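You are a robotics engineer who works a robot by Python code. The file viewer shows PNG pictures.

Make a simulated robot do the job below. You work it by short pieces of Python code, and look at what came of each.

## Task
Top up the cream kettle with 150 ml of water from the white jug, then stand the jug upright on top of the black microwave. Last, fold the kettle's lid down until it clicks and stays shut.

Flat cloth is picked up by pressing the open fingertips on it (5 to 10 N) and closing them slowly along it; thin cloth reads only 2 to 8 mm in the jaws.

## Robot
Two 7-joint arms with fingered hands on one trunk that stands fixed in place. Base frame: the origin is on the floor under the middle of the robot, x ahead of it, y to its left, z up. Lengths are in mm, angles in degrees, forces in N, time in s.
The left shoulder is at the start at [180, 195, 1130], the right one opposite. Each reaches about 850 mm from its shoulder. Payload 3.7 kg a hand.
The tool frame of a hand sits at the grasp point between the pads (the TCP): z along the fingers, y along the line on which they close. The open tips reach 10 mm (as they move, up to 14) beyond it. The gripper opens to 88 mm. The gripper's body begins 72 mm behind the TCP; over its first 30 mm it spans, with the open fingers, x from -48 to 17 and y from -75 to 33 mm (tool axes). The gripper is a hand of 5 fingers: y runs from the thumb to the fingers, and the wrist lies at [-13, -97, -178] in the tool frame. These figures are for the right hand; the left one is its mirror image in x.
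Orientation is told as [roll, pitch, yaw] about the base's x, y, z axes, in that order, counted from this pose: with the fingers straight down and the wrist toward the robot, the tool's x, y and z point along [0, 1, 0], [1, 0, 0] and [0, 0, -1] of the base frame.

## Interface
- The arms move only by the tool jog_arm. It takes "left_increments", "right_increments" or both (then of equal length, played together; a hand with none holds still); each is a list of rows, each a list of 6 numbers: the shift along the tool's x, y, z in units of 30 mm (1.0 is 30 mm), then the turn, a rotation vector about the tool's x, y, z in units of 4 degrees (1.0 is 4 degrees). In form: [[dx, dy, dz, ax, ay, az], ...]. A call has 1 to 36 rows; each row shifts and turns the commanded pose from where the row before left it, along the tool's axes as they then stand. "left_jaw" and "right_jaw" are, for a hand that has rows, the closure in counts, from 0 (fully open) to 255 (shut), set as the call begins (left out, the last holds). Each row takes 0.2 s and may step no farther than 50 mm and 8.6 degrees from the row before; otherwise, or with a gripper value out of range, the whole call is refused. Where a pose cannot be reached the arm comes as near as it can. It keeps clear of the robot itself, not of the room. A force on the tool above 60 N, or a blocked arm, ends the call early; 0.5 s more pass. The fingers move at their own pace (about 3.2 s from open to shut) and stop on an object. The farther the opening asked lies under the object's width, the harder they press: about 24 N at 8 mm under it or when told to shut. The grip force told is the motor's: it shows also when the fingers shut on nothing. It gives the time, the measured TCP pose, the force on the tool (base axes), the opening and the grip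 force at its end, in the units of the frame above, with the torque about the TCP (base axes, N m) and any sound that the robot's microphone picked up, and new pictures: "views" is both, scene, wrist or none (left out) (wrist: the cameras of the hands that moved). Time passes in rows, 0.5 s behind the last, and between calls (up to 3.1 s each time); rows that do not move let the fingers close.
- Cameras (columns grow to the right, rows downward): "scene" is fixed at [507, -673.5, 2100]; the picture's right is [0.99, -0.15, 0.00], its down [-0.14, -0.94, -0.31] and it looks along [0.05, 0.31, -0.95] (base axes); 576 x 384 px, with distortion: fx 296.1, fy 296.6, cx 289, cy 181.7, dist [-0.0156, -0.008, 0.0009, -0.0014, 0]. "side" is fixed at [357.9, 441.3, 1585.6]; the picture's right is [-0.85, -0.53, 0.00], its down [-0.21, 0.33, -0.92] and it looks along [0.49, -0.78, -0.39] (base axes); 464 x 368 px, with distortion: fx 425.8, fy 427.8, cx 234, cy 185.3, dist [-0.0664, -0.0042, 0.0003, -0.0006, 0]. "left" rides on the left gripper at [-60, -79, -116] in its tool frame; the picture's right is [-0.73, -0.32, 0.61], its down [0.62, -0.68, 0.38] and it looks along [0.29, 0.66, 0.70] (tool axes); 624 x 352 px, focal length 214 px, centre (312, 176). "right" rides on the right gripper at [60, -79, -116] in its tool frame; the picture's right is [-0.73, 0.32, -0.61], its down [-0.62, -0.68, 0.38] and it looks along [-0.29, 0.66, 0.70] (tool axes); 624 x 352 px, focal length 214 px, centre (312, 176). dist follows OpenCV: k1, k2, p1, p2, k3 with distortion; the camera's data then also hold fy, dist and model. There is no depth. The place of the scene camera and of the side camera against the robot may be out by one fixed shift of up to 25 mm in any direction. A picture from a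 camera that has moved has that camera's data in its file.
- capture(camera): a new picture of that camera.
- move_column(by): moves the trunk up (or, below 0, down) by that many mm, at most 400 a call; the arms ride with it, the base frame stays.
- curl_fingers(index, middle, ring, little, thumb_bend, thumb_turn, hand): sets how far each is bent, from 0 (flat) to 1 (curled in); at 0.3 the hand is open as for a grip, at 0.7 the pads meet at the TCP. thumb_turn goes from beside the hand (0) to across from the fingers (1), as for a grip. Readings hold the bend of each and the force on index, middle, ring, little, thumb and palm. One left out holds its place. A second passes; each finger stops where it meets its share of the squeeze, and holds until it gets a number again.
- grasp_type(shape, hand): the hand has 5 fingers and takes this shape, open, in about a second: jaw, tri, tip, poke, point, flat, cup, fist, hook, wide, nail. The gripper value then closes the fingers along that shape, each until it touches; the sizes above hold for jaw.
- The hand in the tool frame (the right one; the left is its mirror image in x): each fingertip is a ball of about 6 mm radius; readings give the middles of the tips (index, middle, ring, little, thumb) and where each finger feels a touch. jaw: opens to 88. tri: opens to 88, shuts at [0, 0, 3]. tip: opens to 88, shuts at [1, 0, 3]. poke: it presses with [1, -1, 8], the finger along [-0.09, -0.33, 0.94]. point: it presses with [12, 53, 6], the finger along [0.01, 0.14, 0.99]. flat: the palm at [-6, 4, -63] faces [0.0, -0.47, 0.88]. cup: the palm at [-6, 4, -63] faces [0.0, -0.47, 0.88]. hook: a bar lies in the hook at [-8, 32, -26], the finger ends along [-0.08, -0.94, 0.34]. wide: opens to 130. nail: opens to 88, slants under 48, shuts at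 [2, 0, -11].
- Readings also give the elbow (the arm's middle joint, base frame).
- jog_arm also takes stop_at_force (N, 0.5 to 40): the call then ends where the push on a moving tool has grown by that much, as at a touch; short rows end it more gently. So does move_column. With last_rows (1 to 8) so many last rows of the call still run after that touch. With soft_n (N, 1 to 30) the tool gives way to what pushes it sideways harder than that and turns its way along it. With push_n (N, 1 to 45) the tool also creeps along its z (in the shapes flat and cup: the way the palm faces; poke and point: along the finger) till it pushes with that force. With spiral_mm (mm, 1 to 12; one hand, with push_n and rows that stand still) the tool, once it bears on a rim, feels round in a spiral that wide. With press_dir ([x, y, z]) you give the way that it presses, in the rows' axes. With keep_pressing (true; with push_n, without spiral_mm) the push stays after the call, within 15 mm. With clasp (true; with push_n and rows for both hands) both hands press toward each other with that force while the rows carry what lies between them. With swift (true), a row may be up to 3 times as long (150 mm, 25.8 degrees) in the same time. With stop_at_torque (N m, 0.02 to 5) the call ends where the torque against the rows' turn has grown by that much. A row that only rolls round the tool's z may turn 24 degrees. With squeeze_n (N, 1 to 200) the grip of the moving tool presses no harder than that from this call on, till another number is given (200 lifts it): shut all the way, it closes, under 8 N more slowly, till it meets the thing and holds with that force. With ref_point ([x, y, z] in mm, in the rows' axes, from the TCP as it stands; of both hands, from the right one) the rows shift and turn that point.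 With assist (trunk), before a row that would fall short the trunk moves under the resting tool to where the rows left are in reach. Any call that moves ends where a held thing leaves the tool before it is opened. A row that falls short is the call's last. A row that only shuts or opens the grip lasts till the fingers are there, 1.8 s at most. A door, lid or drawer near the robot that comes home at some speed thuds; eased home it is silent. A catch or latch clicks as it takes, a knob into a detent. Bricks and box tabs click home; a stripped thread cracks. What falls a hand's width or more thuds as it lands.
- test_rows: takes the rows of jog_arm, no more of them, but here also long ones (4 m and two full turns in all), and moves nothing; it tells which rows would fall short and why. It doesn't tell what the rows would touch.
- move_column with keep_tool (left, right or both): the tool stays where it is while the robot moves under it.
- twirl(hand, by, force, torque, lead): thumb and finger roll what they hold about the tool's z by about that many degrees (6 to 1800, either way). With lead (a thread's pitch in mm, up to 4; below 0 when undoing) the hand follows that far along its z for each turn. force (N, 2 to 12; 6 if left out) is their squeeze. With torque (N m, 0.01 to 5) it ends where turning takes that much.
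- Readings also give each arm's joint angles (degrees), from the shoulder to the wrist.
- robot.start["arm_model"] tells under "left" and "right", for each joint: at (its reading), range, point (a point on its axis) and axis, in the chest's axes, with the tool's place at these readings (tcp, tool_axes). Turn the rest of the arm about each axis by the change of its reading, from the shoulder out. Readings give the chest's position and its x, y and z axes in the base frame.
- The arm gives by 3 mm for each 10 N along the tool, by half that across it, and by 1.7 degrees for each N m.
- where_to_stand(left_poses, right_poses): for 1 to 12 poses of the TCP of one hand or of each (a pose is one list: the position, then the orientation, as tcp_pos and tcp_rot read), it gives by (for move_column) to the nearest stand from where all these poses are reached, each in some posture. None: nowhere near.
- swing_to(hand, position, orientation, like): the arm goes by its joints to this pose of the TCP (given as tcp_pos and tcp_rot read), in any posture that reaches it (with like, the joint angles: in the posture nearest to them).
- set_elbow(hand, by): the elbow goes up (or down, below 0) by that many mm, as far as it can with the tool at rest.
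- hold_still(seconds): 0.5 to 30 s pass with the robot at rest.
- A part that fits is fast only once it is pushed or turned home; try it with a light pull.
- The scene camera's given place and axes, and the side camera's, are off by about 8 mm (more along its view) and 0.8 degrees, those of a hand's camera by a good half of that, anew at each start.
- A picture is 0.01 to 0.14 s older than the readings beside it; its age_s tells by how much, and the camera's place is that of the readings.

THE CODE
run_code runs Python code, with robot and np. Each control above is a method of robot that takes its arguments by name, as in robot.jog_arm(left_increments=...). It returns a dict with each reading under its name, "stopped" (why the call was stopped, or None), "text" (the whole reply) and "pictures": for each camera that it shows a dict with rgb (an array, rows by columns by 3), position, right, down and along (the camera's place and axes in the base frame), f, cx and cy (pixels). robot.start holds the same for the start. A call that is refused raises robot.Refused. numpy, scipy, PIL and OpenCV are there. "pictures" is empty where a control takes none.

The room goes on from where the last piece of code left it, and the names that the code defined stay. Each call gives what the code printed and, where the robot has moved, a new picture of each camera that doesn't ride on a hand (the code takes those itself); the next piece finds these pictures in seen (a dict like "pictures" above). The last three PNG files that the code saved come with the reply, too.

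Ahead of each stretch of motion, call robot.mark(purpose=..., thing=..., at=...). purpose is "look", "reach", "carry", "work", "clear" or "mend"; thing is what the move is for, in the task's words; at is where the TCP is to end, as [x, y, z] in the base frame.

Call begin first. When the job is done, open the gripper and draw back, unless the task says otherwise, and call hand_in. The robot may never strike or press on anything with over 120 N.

Request:
begin()

```text
The code runs in /workdir/runs/start0.
time_s: 0.0
left_tcp_pos: [490.2, 86.1, 1398.7]
left_tcp_rot: [-0.1, 0.0, 0.1]
left_force: [0.7, 0.1, 0.8]
left_wrist_torque: [0.01, -0.02, 0.0]
left_gripper_width: 87.4
left_grip_force: 0.1
left_shape: jaw
left_bend: [0.3, 0.3, 0.3, 0.3, 0.3, 0.97]
left_finger forces: [0.0, 0.0, 0.1, 0.1, 0.0, 0.1]
left_fingertips: [[-4.6, 49.5, 1.9], [9.0, 49.9, 3.0], [22.6, 50.2, -0.2], [35.5, 47.5, -15.9], [-0.5, -50.2, 1.0]]
left_joint angles: [168.6, 29.1, -72.5, 87.4, 103.8, -115.2, 63.6]
left_elbow: [356.8, 333.0, 1377.5]
right_tcp_pos: [467.6, -396.7, 1434.1]
right_tcp_rot: [-0.1, 0.1, -0.1]
right_force: [-0.9, -0.4, 0.7]
right_wrist_torque: [0.03, -0.01, -0.02]
right_gripper_width: 87.7
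right_grip_force: 0.1
right_shape: jaw
right_bend: [0.3, 0.3, 0.3, 0.3, 0.3, 0.97]
right_finger forces: [0.1, 0.0, 0.0, 0.0, 0.0, 0.0]
right_fingertips: [[5.6, 49.2, 3.1], [-8.7, 50.3, 3.0], [-23.3, 50.2, -0.2], [-35.3, 47.8, -16.4], [0.0, -50.5, 1.2]]
right_joint angles: [29.6, 131.1, 44.1, 69.1, 120.8, -103.5, 9.5]
right_elbow: [187.8, -433.3, 1364.6]
trunk travel left (down, up): [-153.0, 262.0]
chest position: [161.9, -0.0, 1139.4]
chest axes: [[0.8986, 0.0, -0.4388], [0.0, 1.0, 0.0], [0.4388, 0.0, 0.8986]]
at 0 s; pictures: scene, side
```

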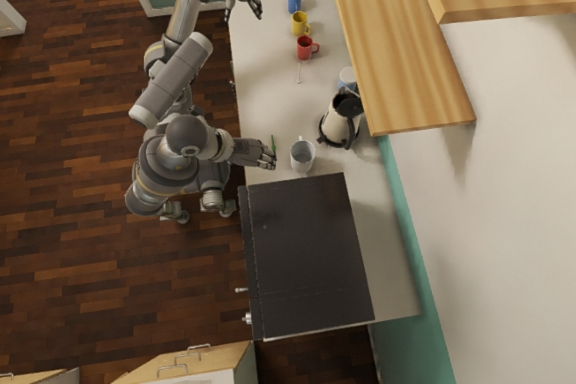

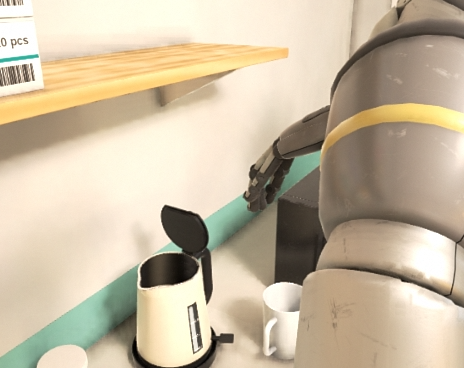

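```python
from PIL import Image
import cv2, json
print(robot.start.keys())
print(robot.start['arm_model'])
P={}
for c in ['scene','side','left','right']:
    r=robot.capture(camera=c)
    p=r['pictures'][c]; P[c]=p
    print(c,{k:v for k,v in p.items() if k!='rgb'})
def save(p,name,box=None,s=2):
    im=Image.fromarray(np.asarray(p['rgb']).astype(np.uint8))
    if box: im=im.crop(box)
    im=im.resize((int(im.width*s),int(im.height*s)),Image.BICUBIC); im.save(name)
save(P['scene'],'a.png',(230,40,430,240),5)
save(P['left'],'b.png',None,2)
save(P['right'],'c.png',None,2)
```

```text
dict_keys(['stopped', 'text', 'time_s', 'left_tcp_pos', 'left_tcp_rot', 'left_force', 'left_wrist_torque', 'left_gripper_width', 'left_grip_force', 'left_shape', 'left_bend', 'left_finger forces', 'left_fingertips', 'left_joint angles', 'left_elbow', 'right_tcp_pos', 'right_tcp_rot', 'right_force', 'right_wrist_torque', 'right_gripper_width', 'right_grip_force', 'right_shape', 'right_bend', 'right_finger forces', 'right_fingertips', 'right_joint angles', 'right_elbow', 'trunk travel left (down, up)', 'chest position', 'chest axes', 'pictures', 'arm_model'])
{'left': {'at': [168.64, 29.14, -72.48, 87.41, 103.83, -115.17, 63.6], 'range': [[-66.0, 170.0], [-23.0, 147.0], [-147.0, 147.0], [2.0, 144.0], [-164.0, 164.0], [-115.0, 115.0], [-172.0, 172.0]], 'point': [[20.0, 125.0, 0.0], [20.0, 195.0, 0.0], [37.2, 243.6, 85.5], [71.2, 332.1, 300.4], [57.4, 268.1, 379.7], [16.5, 98.9, 495.2], [65.5, 98.9, 470.2]], 'axis': [[0.0, -1.0, 0.0], [-0.9804, 0.0, 0.197], [-0.1721, -0.4869, -0.8563], [0.9638, -0.2629, -0.0442], [0.1956, 0.8101, -0.5527], [-0.4063, -0.446, -0.7975], [-0.891, 0.0, 0.454]], 'slides': [False, False, False, False, False, False, False], 'tcp': [181.5, 86.3, 377.8], 'tool_axes': [[-0.0007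, 1.0, -0.0014], [0.8988, 0.0013, 0.4384], [0.4384, -0.0009, -0.8988]]}, 'right': {'at': [29.62, 131.15, 44.08, 69.14, 120.84, -103.55, 9.47], 'range': [[-66.0, 170.0], [-23.0, 147.0], [-147.0, 147.0], [2.0, 144.0], [-164.0, 164.0], [-115.0, 115.0], [-172.0, 172.0]], 'point': [[20.0, -125.0, 0.0], [20.0, -195.0, 0.0], [-12.5, -270.2, 57.1], [-77.3, -431.9, 214.7], [-68.1, -442.2, 316.5], [-20.9, -408.8, 517.3], [28.1, -408.8, 492.4]], 'axis': [[0.0, -1.0, 0.0], [-0.8693, 0.0, -0.4942], [-0.3252, -0.753, 0.572], [-0.8721, 0.4727, 0.1264], [0.2258, 0.1597, 0.961], [0.0744, -0.9864, 0.1465], [0.8914, 0.0, -0.4532]], 'slides': [False, False, False, False, False, False, False], 'tcp': [144.2, -396.2, 400.1], 'tool_axes': [[0.0001, 1.0, 0.0002], [0.8984, -0.0002, 0.4391], [0.4391, 0.0002, -0.8984]]}}
scene {'position': array([ 507. , -673.5, 2100. ]), 'right': array([ 0.9889, -0.1484,  0.    ]), 'down': array([-0.141 , -0.9397, -0.3116]), 'along': array([ 0.0463,  0.3082, -0.9502]), 'f': 296.1, 'cx': 289.0, 'cy': 181.7, 'fy': 296.6, 'dist': array([-0.0156, -0.008 ,  0.0009, -0.0014,  0.    ]), 'model': 'radial', 'age_s': 0.028}
side {'position': array([ 357.9,  441.3, 1585.6]), 'right': array([-0.8454, -0.5342,  0.    ]), 'down': array([-0.2099,  0.3321, -0.9196]), 'along': array([ 0.4913, -0.7774, -0.3929]), 'f': 425.8, 'cx': 234.0, 'cy': 185.3, 'fy': 427.8, 'dist': array([-0.0664, -0.0042,  0.0003, -0.0006,  0.    ]), 'model': 'radial', 'age_s': 0.028}
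left {'position': array([ 412.5,   26.5, 1516.5]), 'right': array([-0.3229, -0.7267, -0.6065]), 'down': array([-0.6834,  0.6223, -0.3818]), 'along': array([ 0.6549,  0.2911, -0.6974]), 'f': 213.8, 'cx': 312.0, 'cy': 176.0, 'age_s': 0.022}
right {'position': array([ 387.6, -336.6, 1550.6]), 'right': array([ 0.3208, -0.7265,  0.6076]), 'down': array([-0.6819, -0.6224, -0.3843]), 'along': array([ 0.6573, -0.2911, -0.6951]), 'f': 213.8, 'cx': 312.0, 'cy': 176.0, 'age_s': 0.049}
at 0 s; pictures: a.png, b.png, c.png
```

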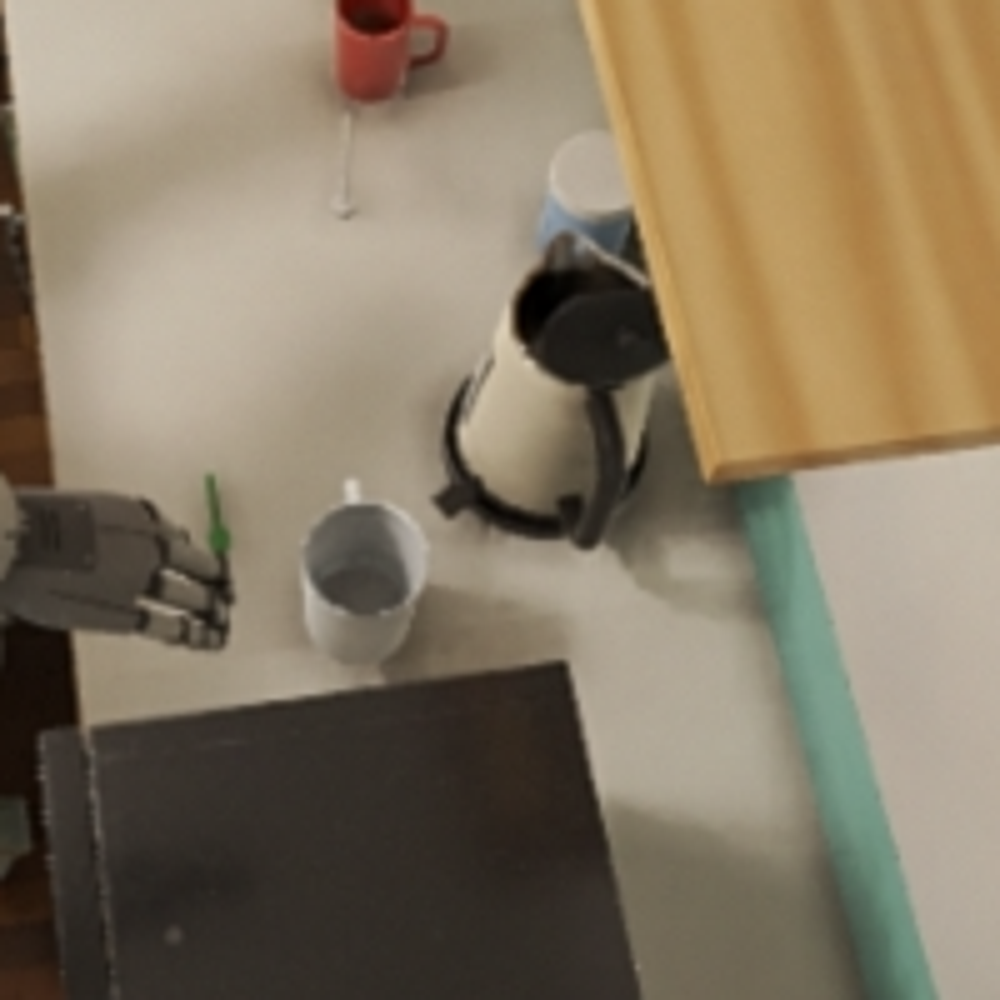

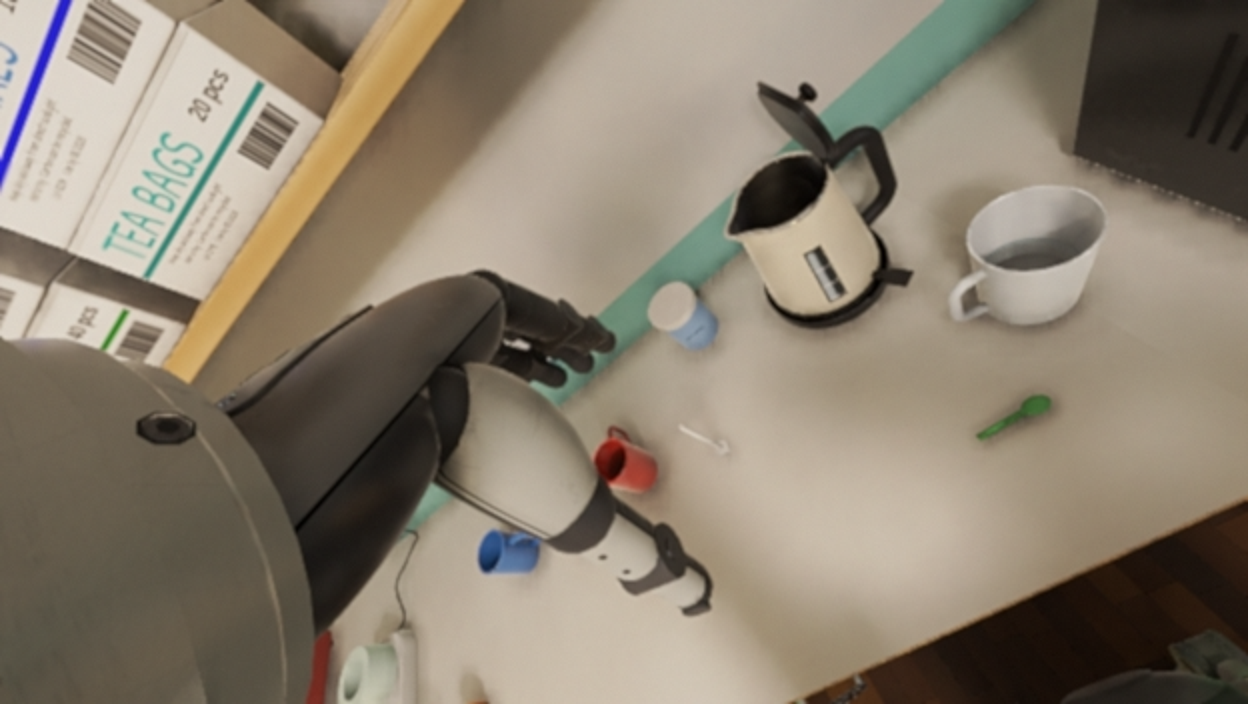

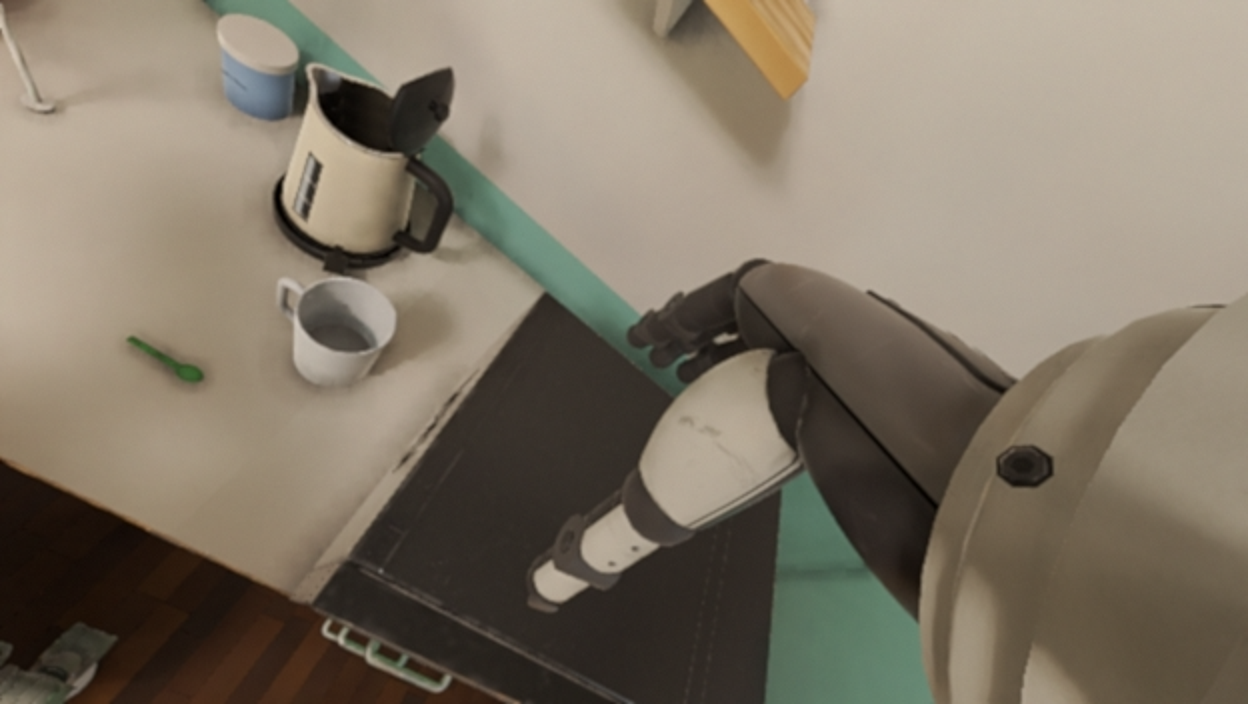

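```python
def avgcap(c,n=6):
    ims=[]
    for i in range(n):
        p=robot.capture(camera=c)['pictures'][c]; ims.append(np.asarray(p['rgb']).astype(float))
    p=dict(p); p['rgb']=np.mean(ims,0); return p
for c in P: P[c]=avgcap(c)
from PIL import ImageDraw
def save(p,name,box=None,s=2,grid=10,pts=None,gamma=1.0,lines=None):
    a=np.asarray(p['rgb']).astype(float)
    a=255*(a/255)**gamma
    im=Image.fromarray(a.clip(0,255).astype(np.uint8))
    if box is None: box=(0,0,im.width,im.height)
    im=im.crop(box)
    im=im.resize((int(im.width*s),int(im.height*s)),Image.BICUBIC)
    d=ImageDraw.Draw(im)
    T=lambda u,v:((u-box[0]+0.5)*s,(v-box[1]+0.5)*s)
    if grid:
        for u in range((box[0]//grid+1)*grid,box[2],grid):
            x=T(u,0)[0]; d.line([(x,0),(x,8)],fill=(255,0,0)); d.text((x-8,10),str(u),fill=(255,0,0))
        for v in range((box[1]//grid+1)*grid,box[3],grid):
            y=T(0,v)[1]; d.line([(0,y),(8,y)],fill=(255,0,0)); d.text((10,y-5),str(v),fill=(255,0,0))
    if pts is not None:
        for (u,v) in pts:
            x,y=T(u,v); d.ellipse([x-1.5,y-1.5,x+1.5,y+1.5],fill=(255,0,0))
    if lines:
        for L in lines:
            d.line([T(u,v) for u,v in L],fill=(0,255,0),width=1)
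    im.save(name)
save(P['left'],'a.png',(460,75,570,175),9)
save(P['right'],'b.png',(120,120,220,210),10)
save(P['side'],'c.png',(120,190,320,368),5)
```

```text
at 0 s; pictures: a.png, b.png, c.png
```

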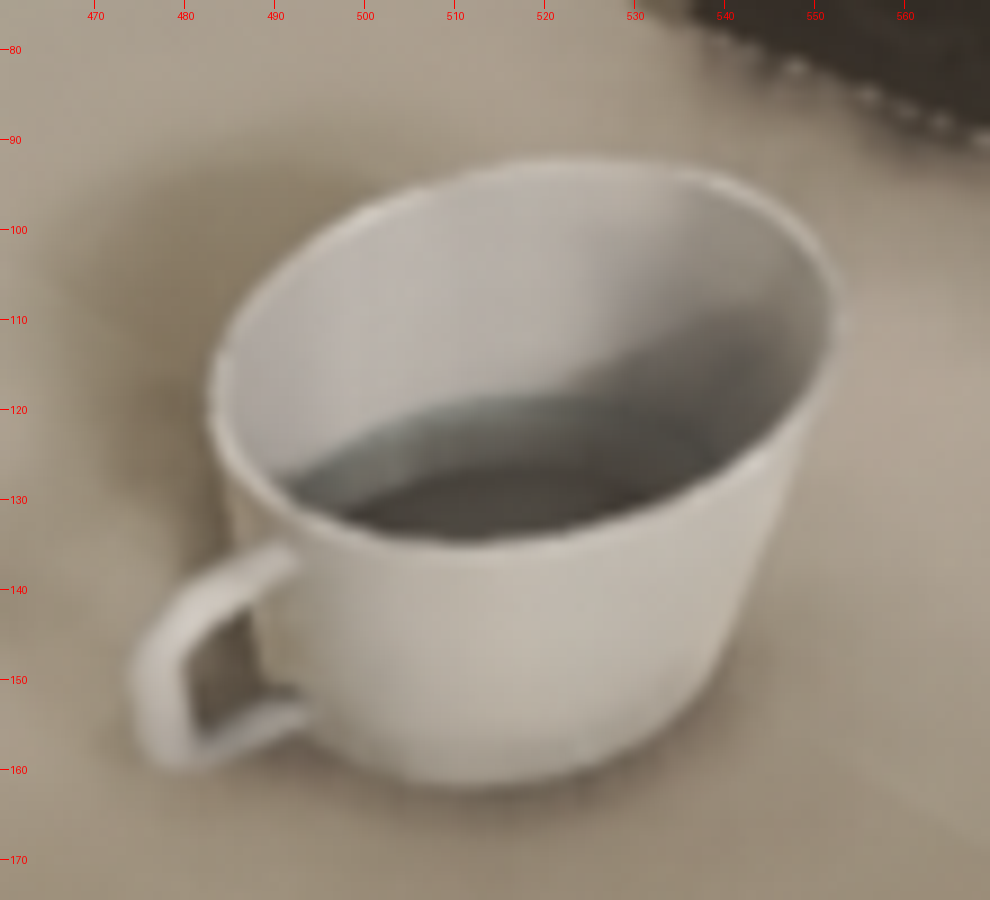

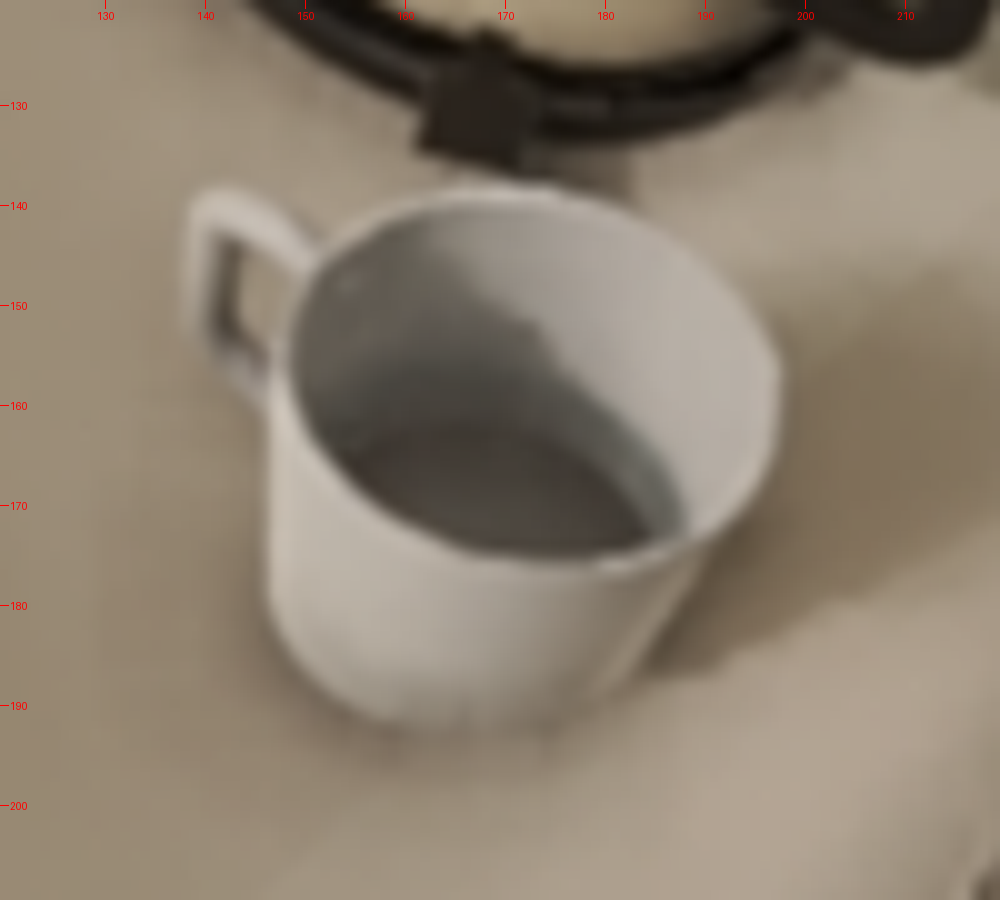

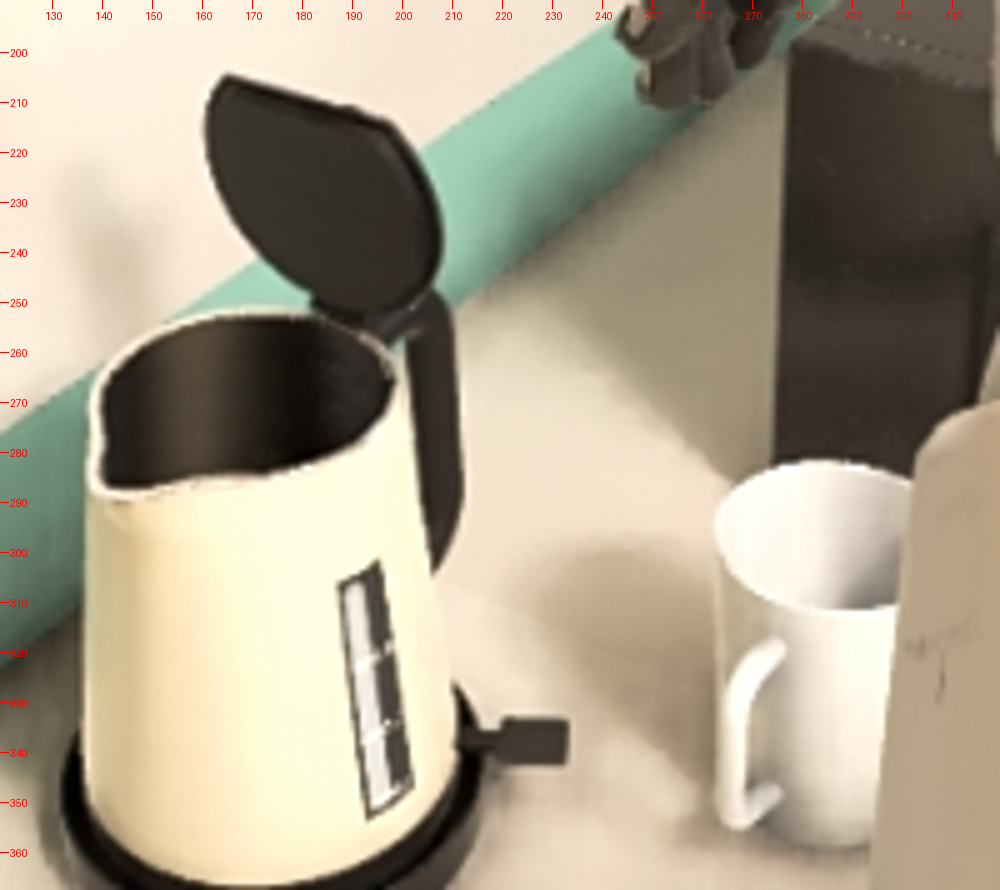

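```python
from scipy.optimize import least_squares
from scipy.spatial.transform import Rotation as Rot
def proj(p,X):
    X=np.atleast_2d(np.asarray(X,float))-p['position']
    x=X@p['right']; y=X@p['down']; z=X@p['along']
    x=x/z;y=y/z
    if 'dist' in p:
        k1,k2,p1,p2,k3=p['dist']; r2=x*x+y*y; g=1+k1*r2+k2*r2**2+k3*r2**3
        x,y=x*g+2*p1*x*y+p2*(r2+2*x*x), y*g+p1*(r2+2*y*y)+2*p2*x*y
    return np.stack([p['cx']+p['f']*x,p['cy']+p.get('fy',p['f'])*y],-1)
def ray(p,uv):
    K=np.array([[p['f'],0,p['cx']],[0,p.get('fy',p['f']),p['cy']],[0,0,1.]])
    xy=cv2.undistortPoints(np.array([[uv]],float),K,np.asarray(p.get('dist',np.zeros(5)),float))[0,0]
    d=xy[0]*p['right']+xy[1]*p['down']+p['along']; return d/np.linalg.norm(d)
def tri(obs):
    A=np.zeros((3,3));b=np.zeros(3)
    for p,uv in obs:
        d=ray(p,uv);M=np.eye(3)-np.outer(d,d);A+=M;b+=M@p['position']
    X=np.linalg.solve(A,b)
    return X.round(1),[ (proj(p,X)[0]-uv).round(1).tolist() for p,uv in obs]
def onz(p,uv,z):
    d=ray(p,uv); return p['position']+d*(z-p['position'][2])/d[2]
L,R,S,D=P['left'],P['right'],P['scene'],P['side']
print('spoon tip',tri([(L,(489,218)),(R,(64,169.5)),(S,(271.5,134.5))]))
print('spoon bowl',tri([(L,(518,202.5)),(R,(94,186)),(S,(273.5,147))]))
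print('switch',tri([(L,(449.5,138)),(R,(167,131)),(S,(320,139.5)),(D,(226.5,338))]))
print('spout',tri([(L,(363,117)),(R,(154,32.5)),(S,(342.5,86)),(D,(141,288.5))]))
print('mw corner',tri([(R,(272.5,146)),(S,(343,171.7)),(D,(277.5,198))]))
save(P['left'],'a.png',(340,30,470,170),7)
save(P['right'],'b.png',(120,20,240,145),8)
save(P['scene'],'c.png',(280,75,380,185),9)
```

```text
spoon tip (array([527. , -65.6, 914.4]), [[3.5, 1.1], [-5.1, -2.6], [1.6, 1.1]])
spoon bowl (array([ 527.1, -127.1,  915.1]), [[2.9, -0.0], [-5.3, -1.5], [1.5, 1.0]])
switch (array([ 731.1, -133.8,  945.8]), [[-0.2, -0.0], [-2.3, -1.6], [1.9, 0.5], [3.5, 0.8]])
spout (array([ 8.2640e+02, -6.0000e-01,  1.1158e+03]), [[-0.1, 1.2], [-1.4, -4.5], [1.5, 1.1], [3.7, 1.6]])
mw corner (array([ 740.9, -366.8, 1171.5]), [[-0.8, -2.4], [1.6, 0.4], [3.4, 1.3]])
at 0 s; pictures: a.png, b.png, c.png
```

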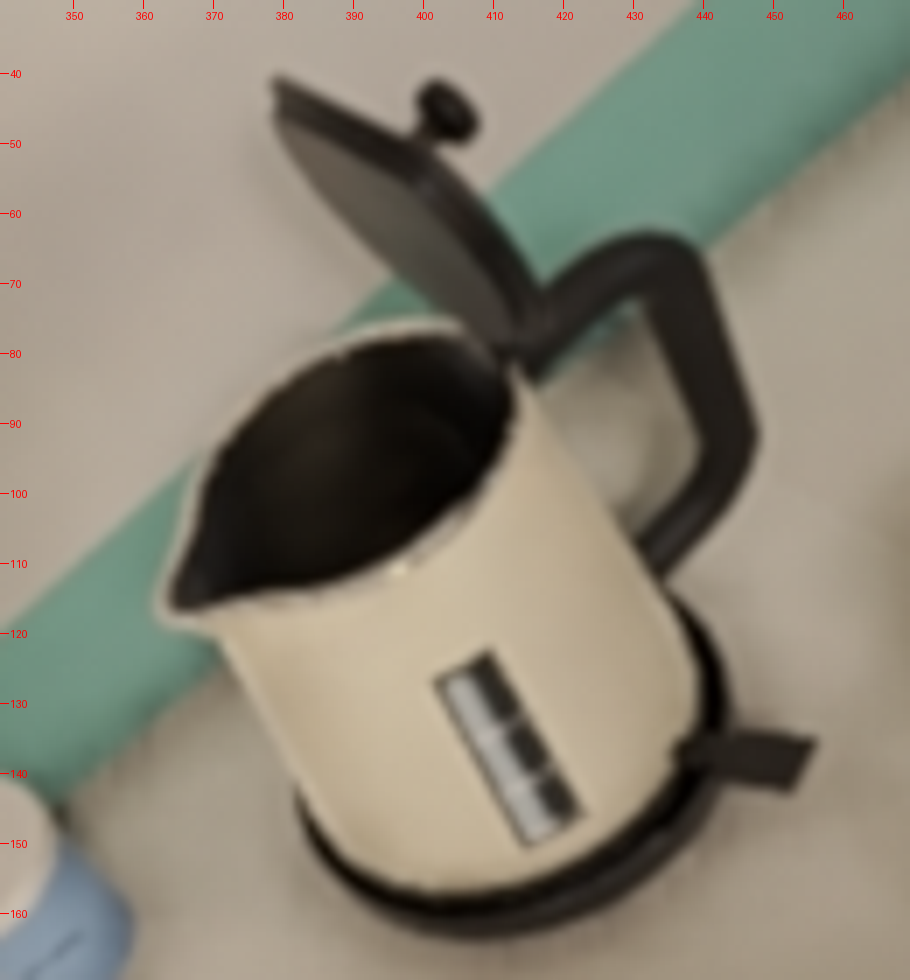

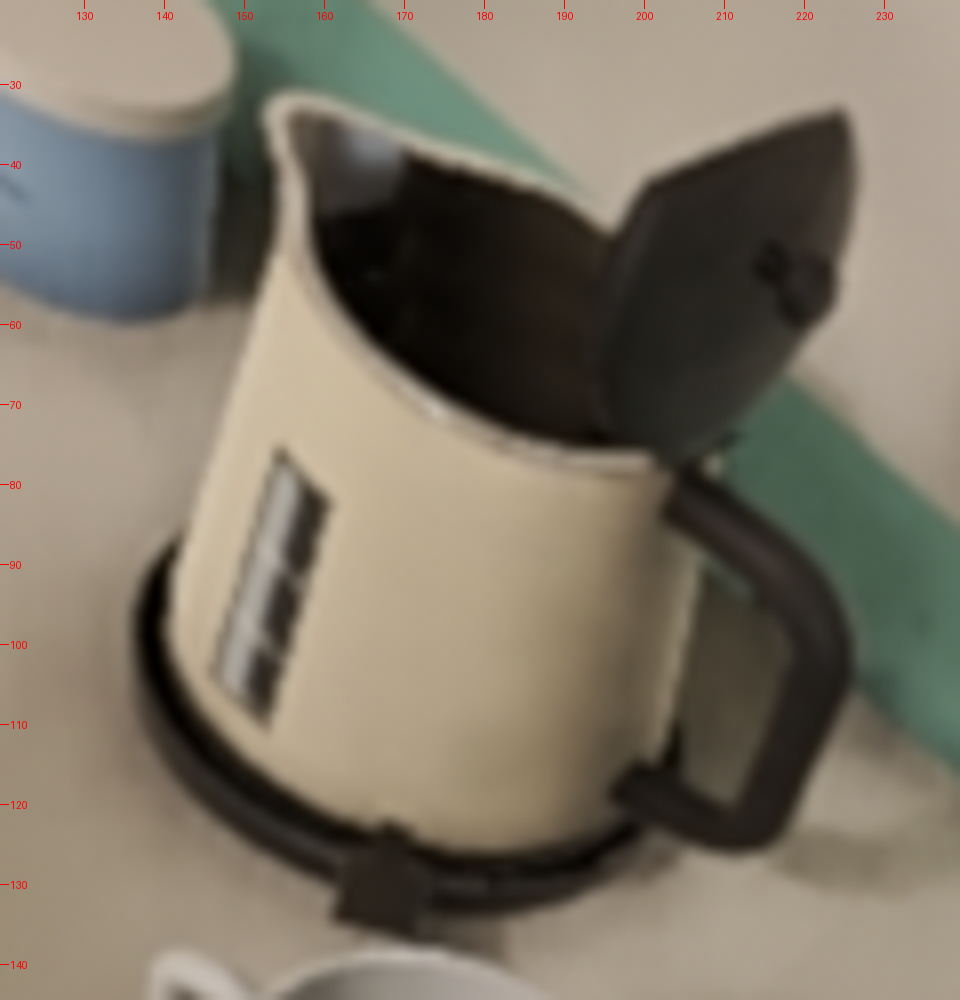

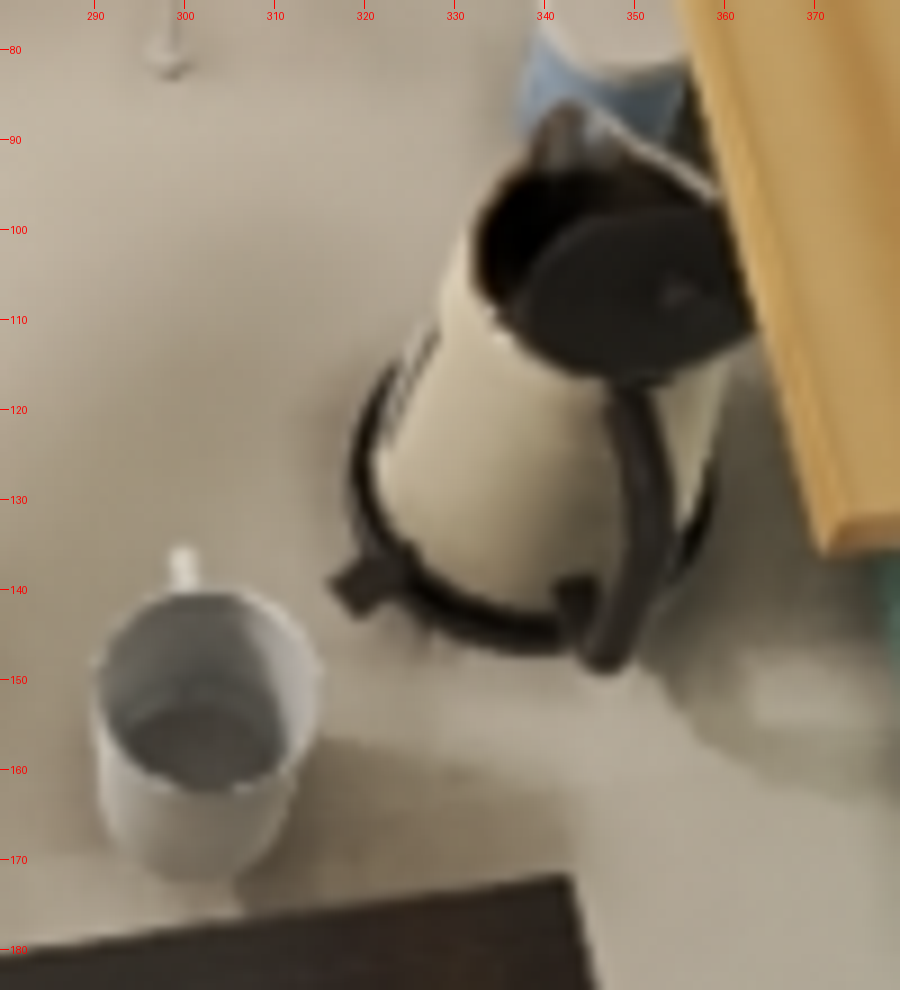

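```python
save(P['scene'],'a.png',(215,0,435,350),3,grid=20,gamma=0.7)
st=robot.start
def Rm(rpy):
    R0=np.array([[0,1,0],[1,0,0],[0,0,-1.]]).T
    return Rot.from_euler('xyz',rpy,degrees=True).as_matrix()@R0
def rpy(Rr):
    R0=np.array([[0,1,0],[1,0,0],[0,0,-1.]]).T
    return Rot.from_matrix(Rr@R0.T).as_euler('xyz',degrees=True)
tipsL=np.array(st['left_fingertips'])@Rm(st['left_tcp_rot']).T+st['left_tcp_pos']
tipsR=np.array(st['right_fingertips'])@Rm(st['right_tcp_rot']).T+st['right_tcp_pos']
save(P['left'],'b.png',(220,120,400,320),5,pts=proj(L,tipsL),gamma=0.7)
save(P['right'],'c.png',(230,120,410,320),5,pts=proj(R,tipsR),gamma=0.7)
print(proj(S,tipsR),proj(S,tipsL),proj(D,tipsR))
```

```text
[[275.81581634 157.84715828]
 [277.0463441  163.16320158]
 [277.77166772 168.271468  ]
 [277.20730948 170.69587045]
 [235.15768178 165.25438029]] [[262.88274706  20.0991808 ]
 [262.50227166  17.03279732]
 [261.97474754  12.83705231]
 [260.14141331   5.43038535]
 [230.26672577  22.67261686]] [[399.70640862  95.41685969]
 [400.79588307  94.05696398]
 [402.74529967  91.17045735]
 [406.51431527  81.93306814]
 [457.26055007 100.47939877]]
at 0 s; pictures: a.png, b.png, c.png
```

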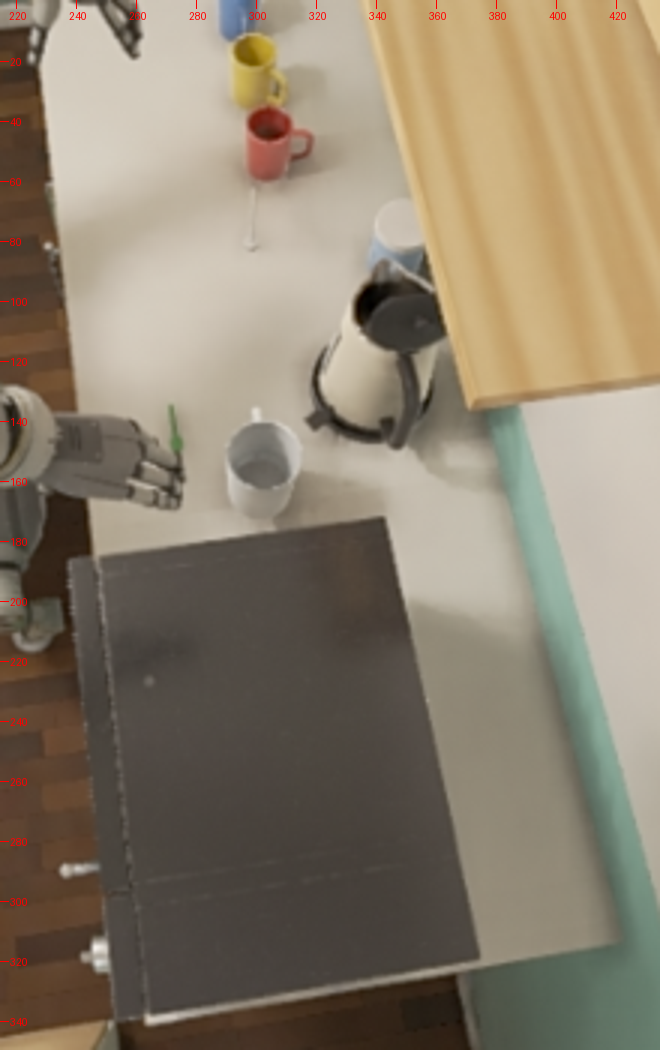

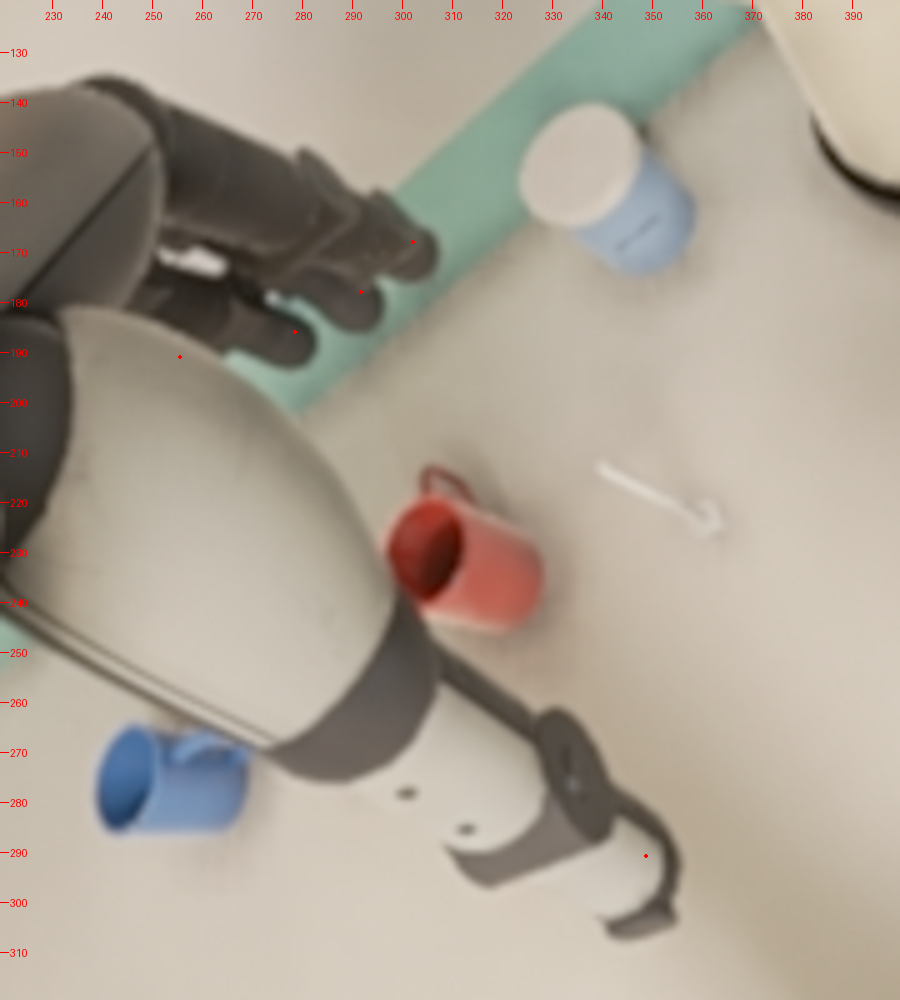

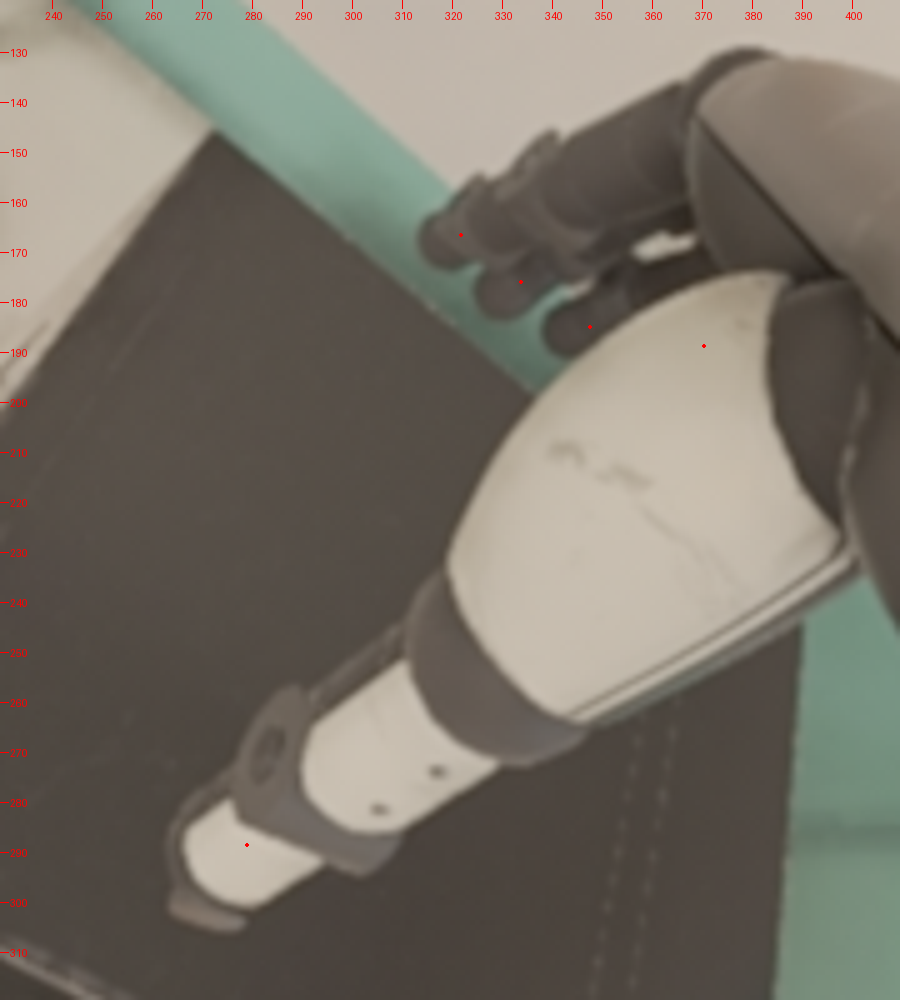

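```python
def Z(box,s): return lambda x,y:(box[0]+x/s-0.5,box[1]+y/s-0.5)
zl=Z((340,30),7); zr=Z((120,20),8); zd=Z((120,190),5); zs=Z((280,75),9)
jl=Z((460,75),9); jr=Z((120,120),10); s3=Z((215,0),3); fl=Z((220,120),5); fr=Z((230,120),5); h2=Z((0,0),2)
pts={
'gTL':dict(left=zl(432,682),right=zr(280,445),side=zd(337,582)),
'gTR':dict(left=zl(492,650),right=zr(333,500),side=zd(381,560)),
'gBR':dict(left=zl(587,817),right=zr(268,730),side=zd(414,786)),
'gBL':dict(left=zl(527,850),right=zr(212,675),side=zd(367,822)),
'swA':dict(left=zl(792,793),right=zr(333,915),side=zd(568,763),scene=zs(330,582)),
'swB':dict(left=zl(818,740),right=zr(417,935),side=zd(568,721),scene=zs(358,618)),
'knob':dict(left=zl(450,112),right=zr(803,288),scene=zs(680,300)),
'spout':dict(left=zl(162,615),right=zr(275,100),side=zd(105,495),scene=zs(566,96)),
'lidF':dict(left=zl(275,75),right=zr(843,105),side=zd(226,74)),
'lidN':dict(left=zl(415,145),right=zr(650,185),side=zd(388,120)),
'spT':dict(left=h2(978,437),right=h2(128,339),scene=Z((230,40),5)(210,474)),
'spB':dict(left=h2(1036,405),right=h2(188,373),scene=Z((230,40),5)(220,537)),
'mw1':dict(right=fr(214,129),scene=zs(570,873),side=zd(790,40)),
'mw2':dict(right=h2(311,607),scene=s3(69,559)),
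'can':dict(left=fl(581,165),right=h2(258,43),scene=Z((230,40),5)(594,174)),
'wsB':dict(left=fl(707,520),right=h2(38,104),scene=zs(167,58)),
'shelf':dict(right=h2(808,76),scene=zs(830,520),side=(288.5,47.5)),
}
known=[('left',tipsL[0],fl(410,254)),('left',tipsL[1],fl(355,305)),('left',tipsL[2],fl(290,342)),
('right',tipsR[0],fr(447,241)),('right',tipsR[1],fr(503,292)),('right',tipsR[2],fr(570,330)),
('scene',tipsL[4],s3(33,60)),('scene',tipsL[0],s3(136,53))]
circ={
'jrim':dict(left=[jl(*q) for q in [(215,400),(245,315),(320,245),(420,192),(560,162),(700,175),(790,225),(838,310),(810,395),(740,470),(620,522),(480,548),(350,532),(250,478)]],
 right=[jr(*q) for q in [(283,360),(310,275),(400,208),(510,190),(620,210),(720,275),(780,380),(765,470),(700,538),(600,566),(480,555),(370,505),(305,435)]],
 scene=[zs(*q) for q in [(95,680),(125,620),(200,590),(275,610),(322,680),(300,752),(225,791),(140,770)]],
 side=[zd(*q) for q in [(716,525),(745,485),(820,462),(890,473),(860,610),(790,601),(738,568)]]),
'krim':dict(left=[zl(*q) for q in [(215,440),(280,378),(360,335),(440,322),(522,400),(500,470),(440,535),(360,582)]],
 right=[zr(*q) for q in [(325,290),(380,360),(450,415),(540,452),(630,458),(590,212),(520,178)]],
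 side=[zd(*q) for q in [(98,390),(140,345),(210,317),(280,310),(396,375),(370,428),(300,468)]],
 scene=[zs(*q) for q in [(470,245),(480,295),(492,185)]]),
}
cams=['left','right','scene','side']
def adj(p,d):
    q=dict(p); Rr=Rot.from_rotvec(np.radians(d[3:])).as_matrix()
    q['position']=p['position']+d[:3]
    for k in ['right','down','along']: q[k]=Rr@p[k]
    q['cx']=p['cx']-0.5;q['cy']=p['cy']-0.5
    return q
def circpts(c,n=180):
    t=np.linspace(0,2*np.pi,n+1); return np.stack([c[0]+c[3]*np.cos(t),c[1]+c[3]*np.sin(t),np.full(n+1,c[2])],-1)
def circres(p,c,uvs):
    out=[]
    for uv in uvs:
        X=onz(p,uv,c[2]); a=np.arctan2(X[1]-c[1],X[0]-c[0])
        Q=proj(p,[[c[0]+c[3]*np.cos(t),c[1]+c[3]*np.sin(t),c[2]] for t in (a,a+0.01)])
        tg=Q[1]-Q[0]; tg/=np.linalg.norm(tg); e=np.array(uv)-Q[0]; out.append(e[0]*tg[1]-e[1]*tg[0])
    return out
names=list(pts)
x0=np.concatenate([np.zeros(27)]+[tri([(P[c],np.array(uv)) for c,uv in pts[n].items()])[0] for n in names]+[[630,-215,1020,45],[830,-70,1115,55]])
def unpack(x):
    C={}
    for i,c in enumerate(cams):
        d=x[6*i:6*i+6].copy()
        if i>=2: d[:3]+=x[24:27]
        C[c]=adj(P[c],d)
    return C,dict(zip(names,x[27:27+3*len(names)].reshape(-1,3))),dict(zip(circ,x[27+3*len(names):].reshape(-1,4)))
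def res(x):
    C,X,K=unpack(x); r=[]
    for i in range(4):
        r+=list(x[6*i:6*i+3]/(2.7 if i<2 else 5))+list(x[6*i+3:6*i+6]/(0.3 if i<2 else 0.5))
    r+=list(x[24:27]/10)
    for n in names:
        for c,uv in pts[n].items(): r+=list((proj(C[c],X[n])[0]-uv)/0.6)
    for c,Xk,uv in known: r+=list((proj(C[c],Xk)[0]-uv)/1.0)
    for n in circ:
        for c,uvs in circ[n].items(): r+=list(np.array(circres(C[c],K[n],uvs))/0.6)
    return np.array(r)
sol=least_squares(res,x0,loss='soft_l1')
C,X,K=unpack(sol.x)
np.set_printoptions(suppress=True,precision=2,linewidth=150)
print(sol.x[:24].reshape(4,6),sol.x[24:27],np.sqrt(np.mean(sol.fun**2)))
for n in X: print(n,X[n])
print(K)
```

```text
[[ 0.82 -1.91  1.41 -0.3  -0.14  0.18]
 [ 1.01 -0.66  3.05  0.3  -0.08 -0.2 ]
 [ 2.08  0.26  1.25 -0.33 -0.33 -0.19]
 [-1.73 -0.61 -2.02 -0.05 -0.14 -0.23]] [ 1.14 -1.38 -2.73] 0.5354035508598555
gTL [ 773.82  -59.72 1060.03]
gTR [ 768.95  -80.28 1059.39]
gBR [757.18 -79.89 952.31]
gBL [762.4  -55.63 950.77]
swA [ 720.3  -135.64  939.23]
swB [ 732.5  -156.14  939.42]
knob [ 832.16 -155.71 1193.32]
spout [ 833.04   -3.78 1112.46]
lidF [ 875.04 -130.31 1217.61]
lidN [ 794.32 -128.77 1219.71]
spT [534.56 -67.16 906.37]
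spB [ 534.42 -130.78  907.75]
mw1 [ 746.15 -372.5  1168.42]
mw2 [ 393.51 -371.46 1172.83]
can [ 907.91  124.9  1002.55]
wsB [697.29 196.66 905.46]
shelf [ 746.89 -397.05 1499.76]
{'jrim': array([ 643.57, -221.27, 1031.31,   48.7 ]), 'krim': array([ 833.69,  -84.31, 1112.36,   56.95])}
at 0 s; pictures: none, as the robot has not moved
```

```python
def fitc(obs,x0,fix=None):
    def f(x):
        c=np.array(x0,float); c[free]=x
        return np.concatenate([circres(C[k],c,u) for k,u in obs.items()])
    free=[i for i in range(4) if not fix or i not in fix]
    s=least_squares(f,np.array(x0,float)[free]); c=np.array(x0,float); c[free]=s.x
    return c,np.sqrt(np.mean(s.fun**2))
bot=dict(left=[jl(*q) for q in [(330,745),(400,778),(480,789),(570,775),(650,738),(700,690)]],right=[jr(*q) for q in [(285,645),(330,695),(390,728),(470,738),(550,728),(610,700)]],scene=[zs(*q) for q in [(130,860),(180,882),(240,868)]],side=[zd(*q) for q in [(780,836),(820,846),(860,845)]])
print('bottom',fitc(bot,[643.6,-221.3,900,42]),fitc(bot,[643.6,-221.3,900,42],fix=[0,1]))
wat=dict(left=[jl(*q) for q in [(290,472),(350,440),(420,410),(500,394),(570,395),(650,415),(710,445)]],right=[jr(*q) for q in [(690,520),(670,470),(630,425),(560,380),(470,360)]])
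for r_ in (40,42,44): print('water',fitc(wat,[643.6,-221.3,950,r_],fix=[0,1,3]))
print('water',fitc(wat,[643.6,-221.3,950,42],fix=[0,1]))
wat2=dict(left=[jl(*q) for q in [(345,515),(420,485),(510,466),(590,474),(645,497)]],right=[jr(*q) for q in [(345,460),(400,432),(480,425),(560,450),(620,495),(650,535)]])
print('inner',fitc(wat2,[643.6,-221.3,950,42],fix=[0,1]))
print('h top in',tri([(C['left'],np.array(jl(288,555))),(C['side'],np.array(zd(777,652)))]))
print('h bot in',tri([(C['left'],np.array(jl(305,708))),(C['side'],np.array(zd(772,797)))]))
print('h top out',tri([(C['left'],np.array(jl(158,660))),(C['side'],np.array(zd(737,715))),(C['right'],np.array(jr(212,212)))]))
print('h bot out',tri([(C['left'],np.array(jl(175,748))),(C['side'],np.array(zd(737,815))),(C['right'],np.array(jr(212,335)))]))
for n,q in dict(a=(69,559),b=(385,516),c=(481,958),d=(115,1019)).items(): print(n,onz(C['scene'],s3(*q),1170))
for n,q in dict(edge1=(45,120),edge2=(92,545),wall1=(495,450),wall2=(621,940)).items(): print(n,onz(C['scene'],s3(*q),900))
print('red mug',onz(C['scene'],s3(268,165),900),'yellow',onz(C['scene'],s3(254,95),900))
kb=dict(left=[zl(*q) for q in [(330,885),(400,930),(480,940),(580,915),(670,850)]],right=[zr(*q) for q in [(135,680),(180,770),(270,855),(480,915),(560,900)]],scene=[zs(*q) for q in [(350,470),(450,630),(530,656),(700,540)]])
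print('kettle base',fitc(kb,[834,-84,900,85]),fitc(kb,[833.7,-84.3,900,85],fix=[0,1]))
```

```text
bottom (array([ 641.82, -222.49,  902.13,   42.93]), np.float64(0.2389482840870205)) (array([ 643.6 , -221.3 ,  904.85,   45.01]), np.float64(0.40502259416435527))
water (array([ 643.6 , -221.3 ,  957.61,   40.  ]), np.float64(0.7251350113589394))
water (array([ 643.6 , -221.3 ,  953.67,   42.  ]), np.float64(0.5366481164187774))
water (array([ 643.6 , -221.3 ,  949.76,   44.  ]), np.float64(0.42832740990626966))
water (array([ 643.6 , -221.3 ,  947.7 ,   45.06]), np.float64(0.4130726482200972))
inner (array([ 643.6 , -221.3 ,  920.78,   40.32]), np.float64(0.3575633939910621))
h top in (array([ 646. , -175.2, 1002.1]), [[0.2, 0.1], [-0.2, -0.2]])
h bot in (array([ 644.8, -176.7,  924.3]), [[-0.1, -0.1], [0.1, 0.1]])
h top out (array([ 645.2, -140.9,  997.2]), [[-0.3, 0.4], [-0.1, -0.5], [0.1, 0.3]])
h bot out (array([ 645.5, -144.3,  942.2]), [[0.6, 0.7], [-0.3, -0.3], [0.5, -0.3]])
a [ 394.14 -370.2  1170.  ]
b [ 746.17 -373.01 1170.  ]
c [ 745.13 -828.24 1170.  ]
d [ 391.7  -826.14 1170.  ]
edge1 [396.42 493.29 900.  ]
edge2 [ 394.61 -265.94  900.  ]
wall1 [ 997.51 -208.29  900.  ]
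wall2 [ 992.74 -880.94  900.  ]
red mug [752.13 346.6  900.  ] yellow [753.35 494.74 900.  ]
kettle base (array([837.53, -82.47, 901.12,  89.44]), np.float64(0.3085873471596359)) (array([833.7 , -84.3 , 908.25,  89.81]), np.float64(0.47713449447777034))
at 0 s; pictures: none, as the robot has not moved
```

```python
r=robot.capture(camera='side'); print(r.keys()); print(r['text'])
for s in (2,2,2):
    r=robot.hold_still(seconds=s); print(r['right_force'],r['right_wrist_torque'],r['left_force'])
print(r['text'])
```

```text
dict_keys(['stopped', 'text', 'taken', 'pictures'])
taken
[-1.0, 0.6, 0.5] [0.0, 0.04, -0.01] [-0.3, 0.6, -0.5]
[-0.5, -0.3, -0.3] [-0.02, -0.04, 0.02] [-0.8, -0.2, -0.4]
[0.2, -0.4, -0.2] [0.04, 0.01, 0.02] [-0.1, -1.3, 0.5]
time_s: 6.0
left_tcp_pos: [490.2, 86.1, 1398.7]
left_tcp_rot: [-0.1, 0.0, 0.1]
left_force: [-0.1, -1.3, 0.5]
left_mean force: [0.05, 0.01, 0.07]
left_wrist_torque: [0.01, -0.01, -0.02]
left_gripper_width: 87.4
left_grip_force: 0.1
left_shape: jaw
left_bend: [0.3, 0.3, 0.3, 0.3, 0.3, 0.97]
left_finger forces: [0.1, 0.0, 0.0, 0.1, 0.0, 0.0]
left_fingertips: [[-4.6, 49.5, 1.9], [9.0, 49.9, 3.0], [22.6, 50.2, -0.2], [35.5, 47.5, -15.9], [-0.5, -50.2, 1.0]]
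left_joint angles: [168.6, 29.1, -72.5, 87.4, 103.8, -115.2, 63.6]
left_elbow: [356.8, 333.0, 1377.5]
right_tcp_pos: [467.6, -396.7, 1434.1]
right_tcp_rot: [-0.1, 0.1, -0.1]
right_force: [0.2, -0.4, -0.2]
right_mean force: [0.1, 0.06, 0.07]
right_wrist_torque: [0.04, 0.01, 0.02]
right_gripper_width: 87.7
right_grip_force: 0.0
right_shape: jaw
right_bend: [0.3, 0.3, 0.3, 0.3, 0.3, 0.97]
right_finger forces: [0.0, 0.0, 0.1, 0.1, 0.1, 0.1]
right_fingertips: [[5.6, 49.2, 3.1], [-8.7, 50.3, 3.0], [-23.3, 50.2, -0.2], [-35.3, 47.8, -16.4], [0.0, -50.5, 1.2]]
right_joint angles: [29.6, 131.2, 44.1, 69.1, 120.8, -103.5, 9.5]
right_elbow: [187.8, -433.3, 1364.6]
trunk travel left (down, up): [-153.0, 262.0]
chest position: [161.8, -0.0, 1139.4]
chest axes: [[0.8986, 0.0, -0.4388], [0.0, 1.0, 0.0], [0.4388, 0.0, 0.8986]]
at 6 s; pictures: scene, side
```

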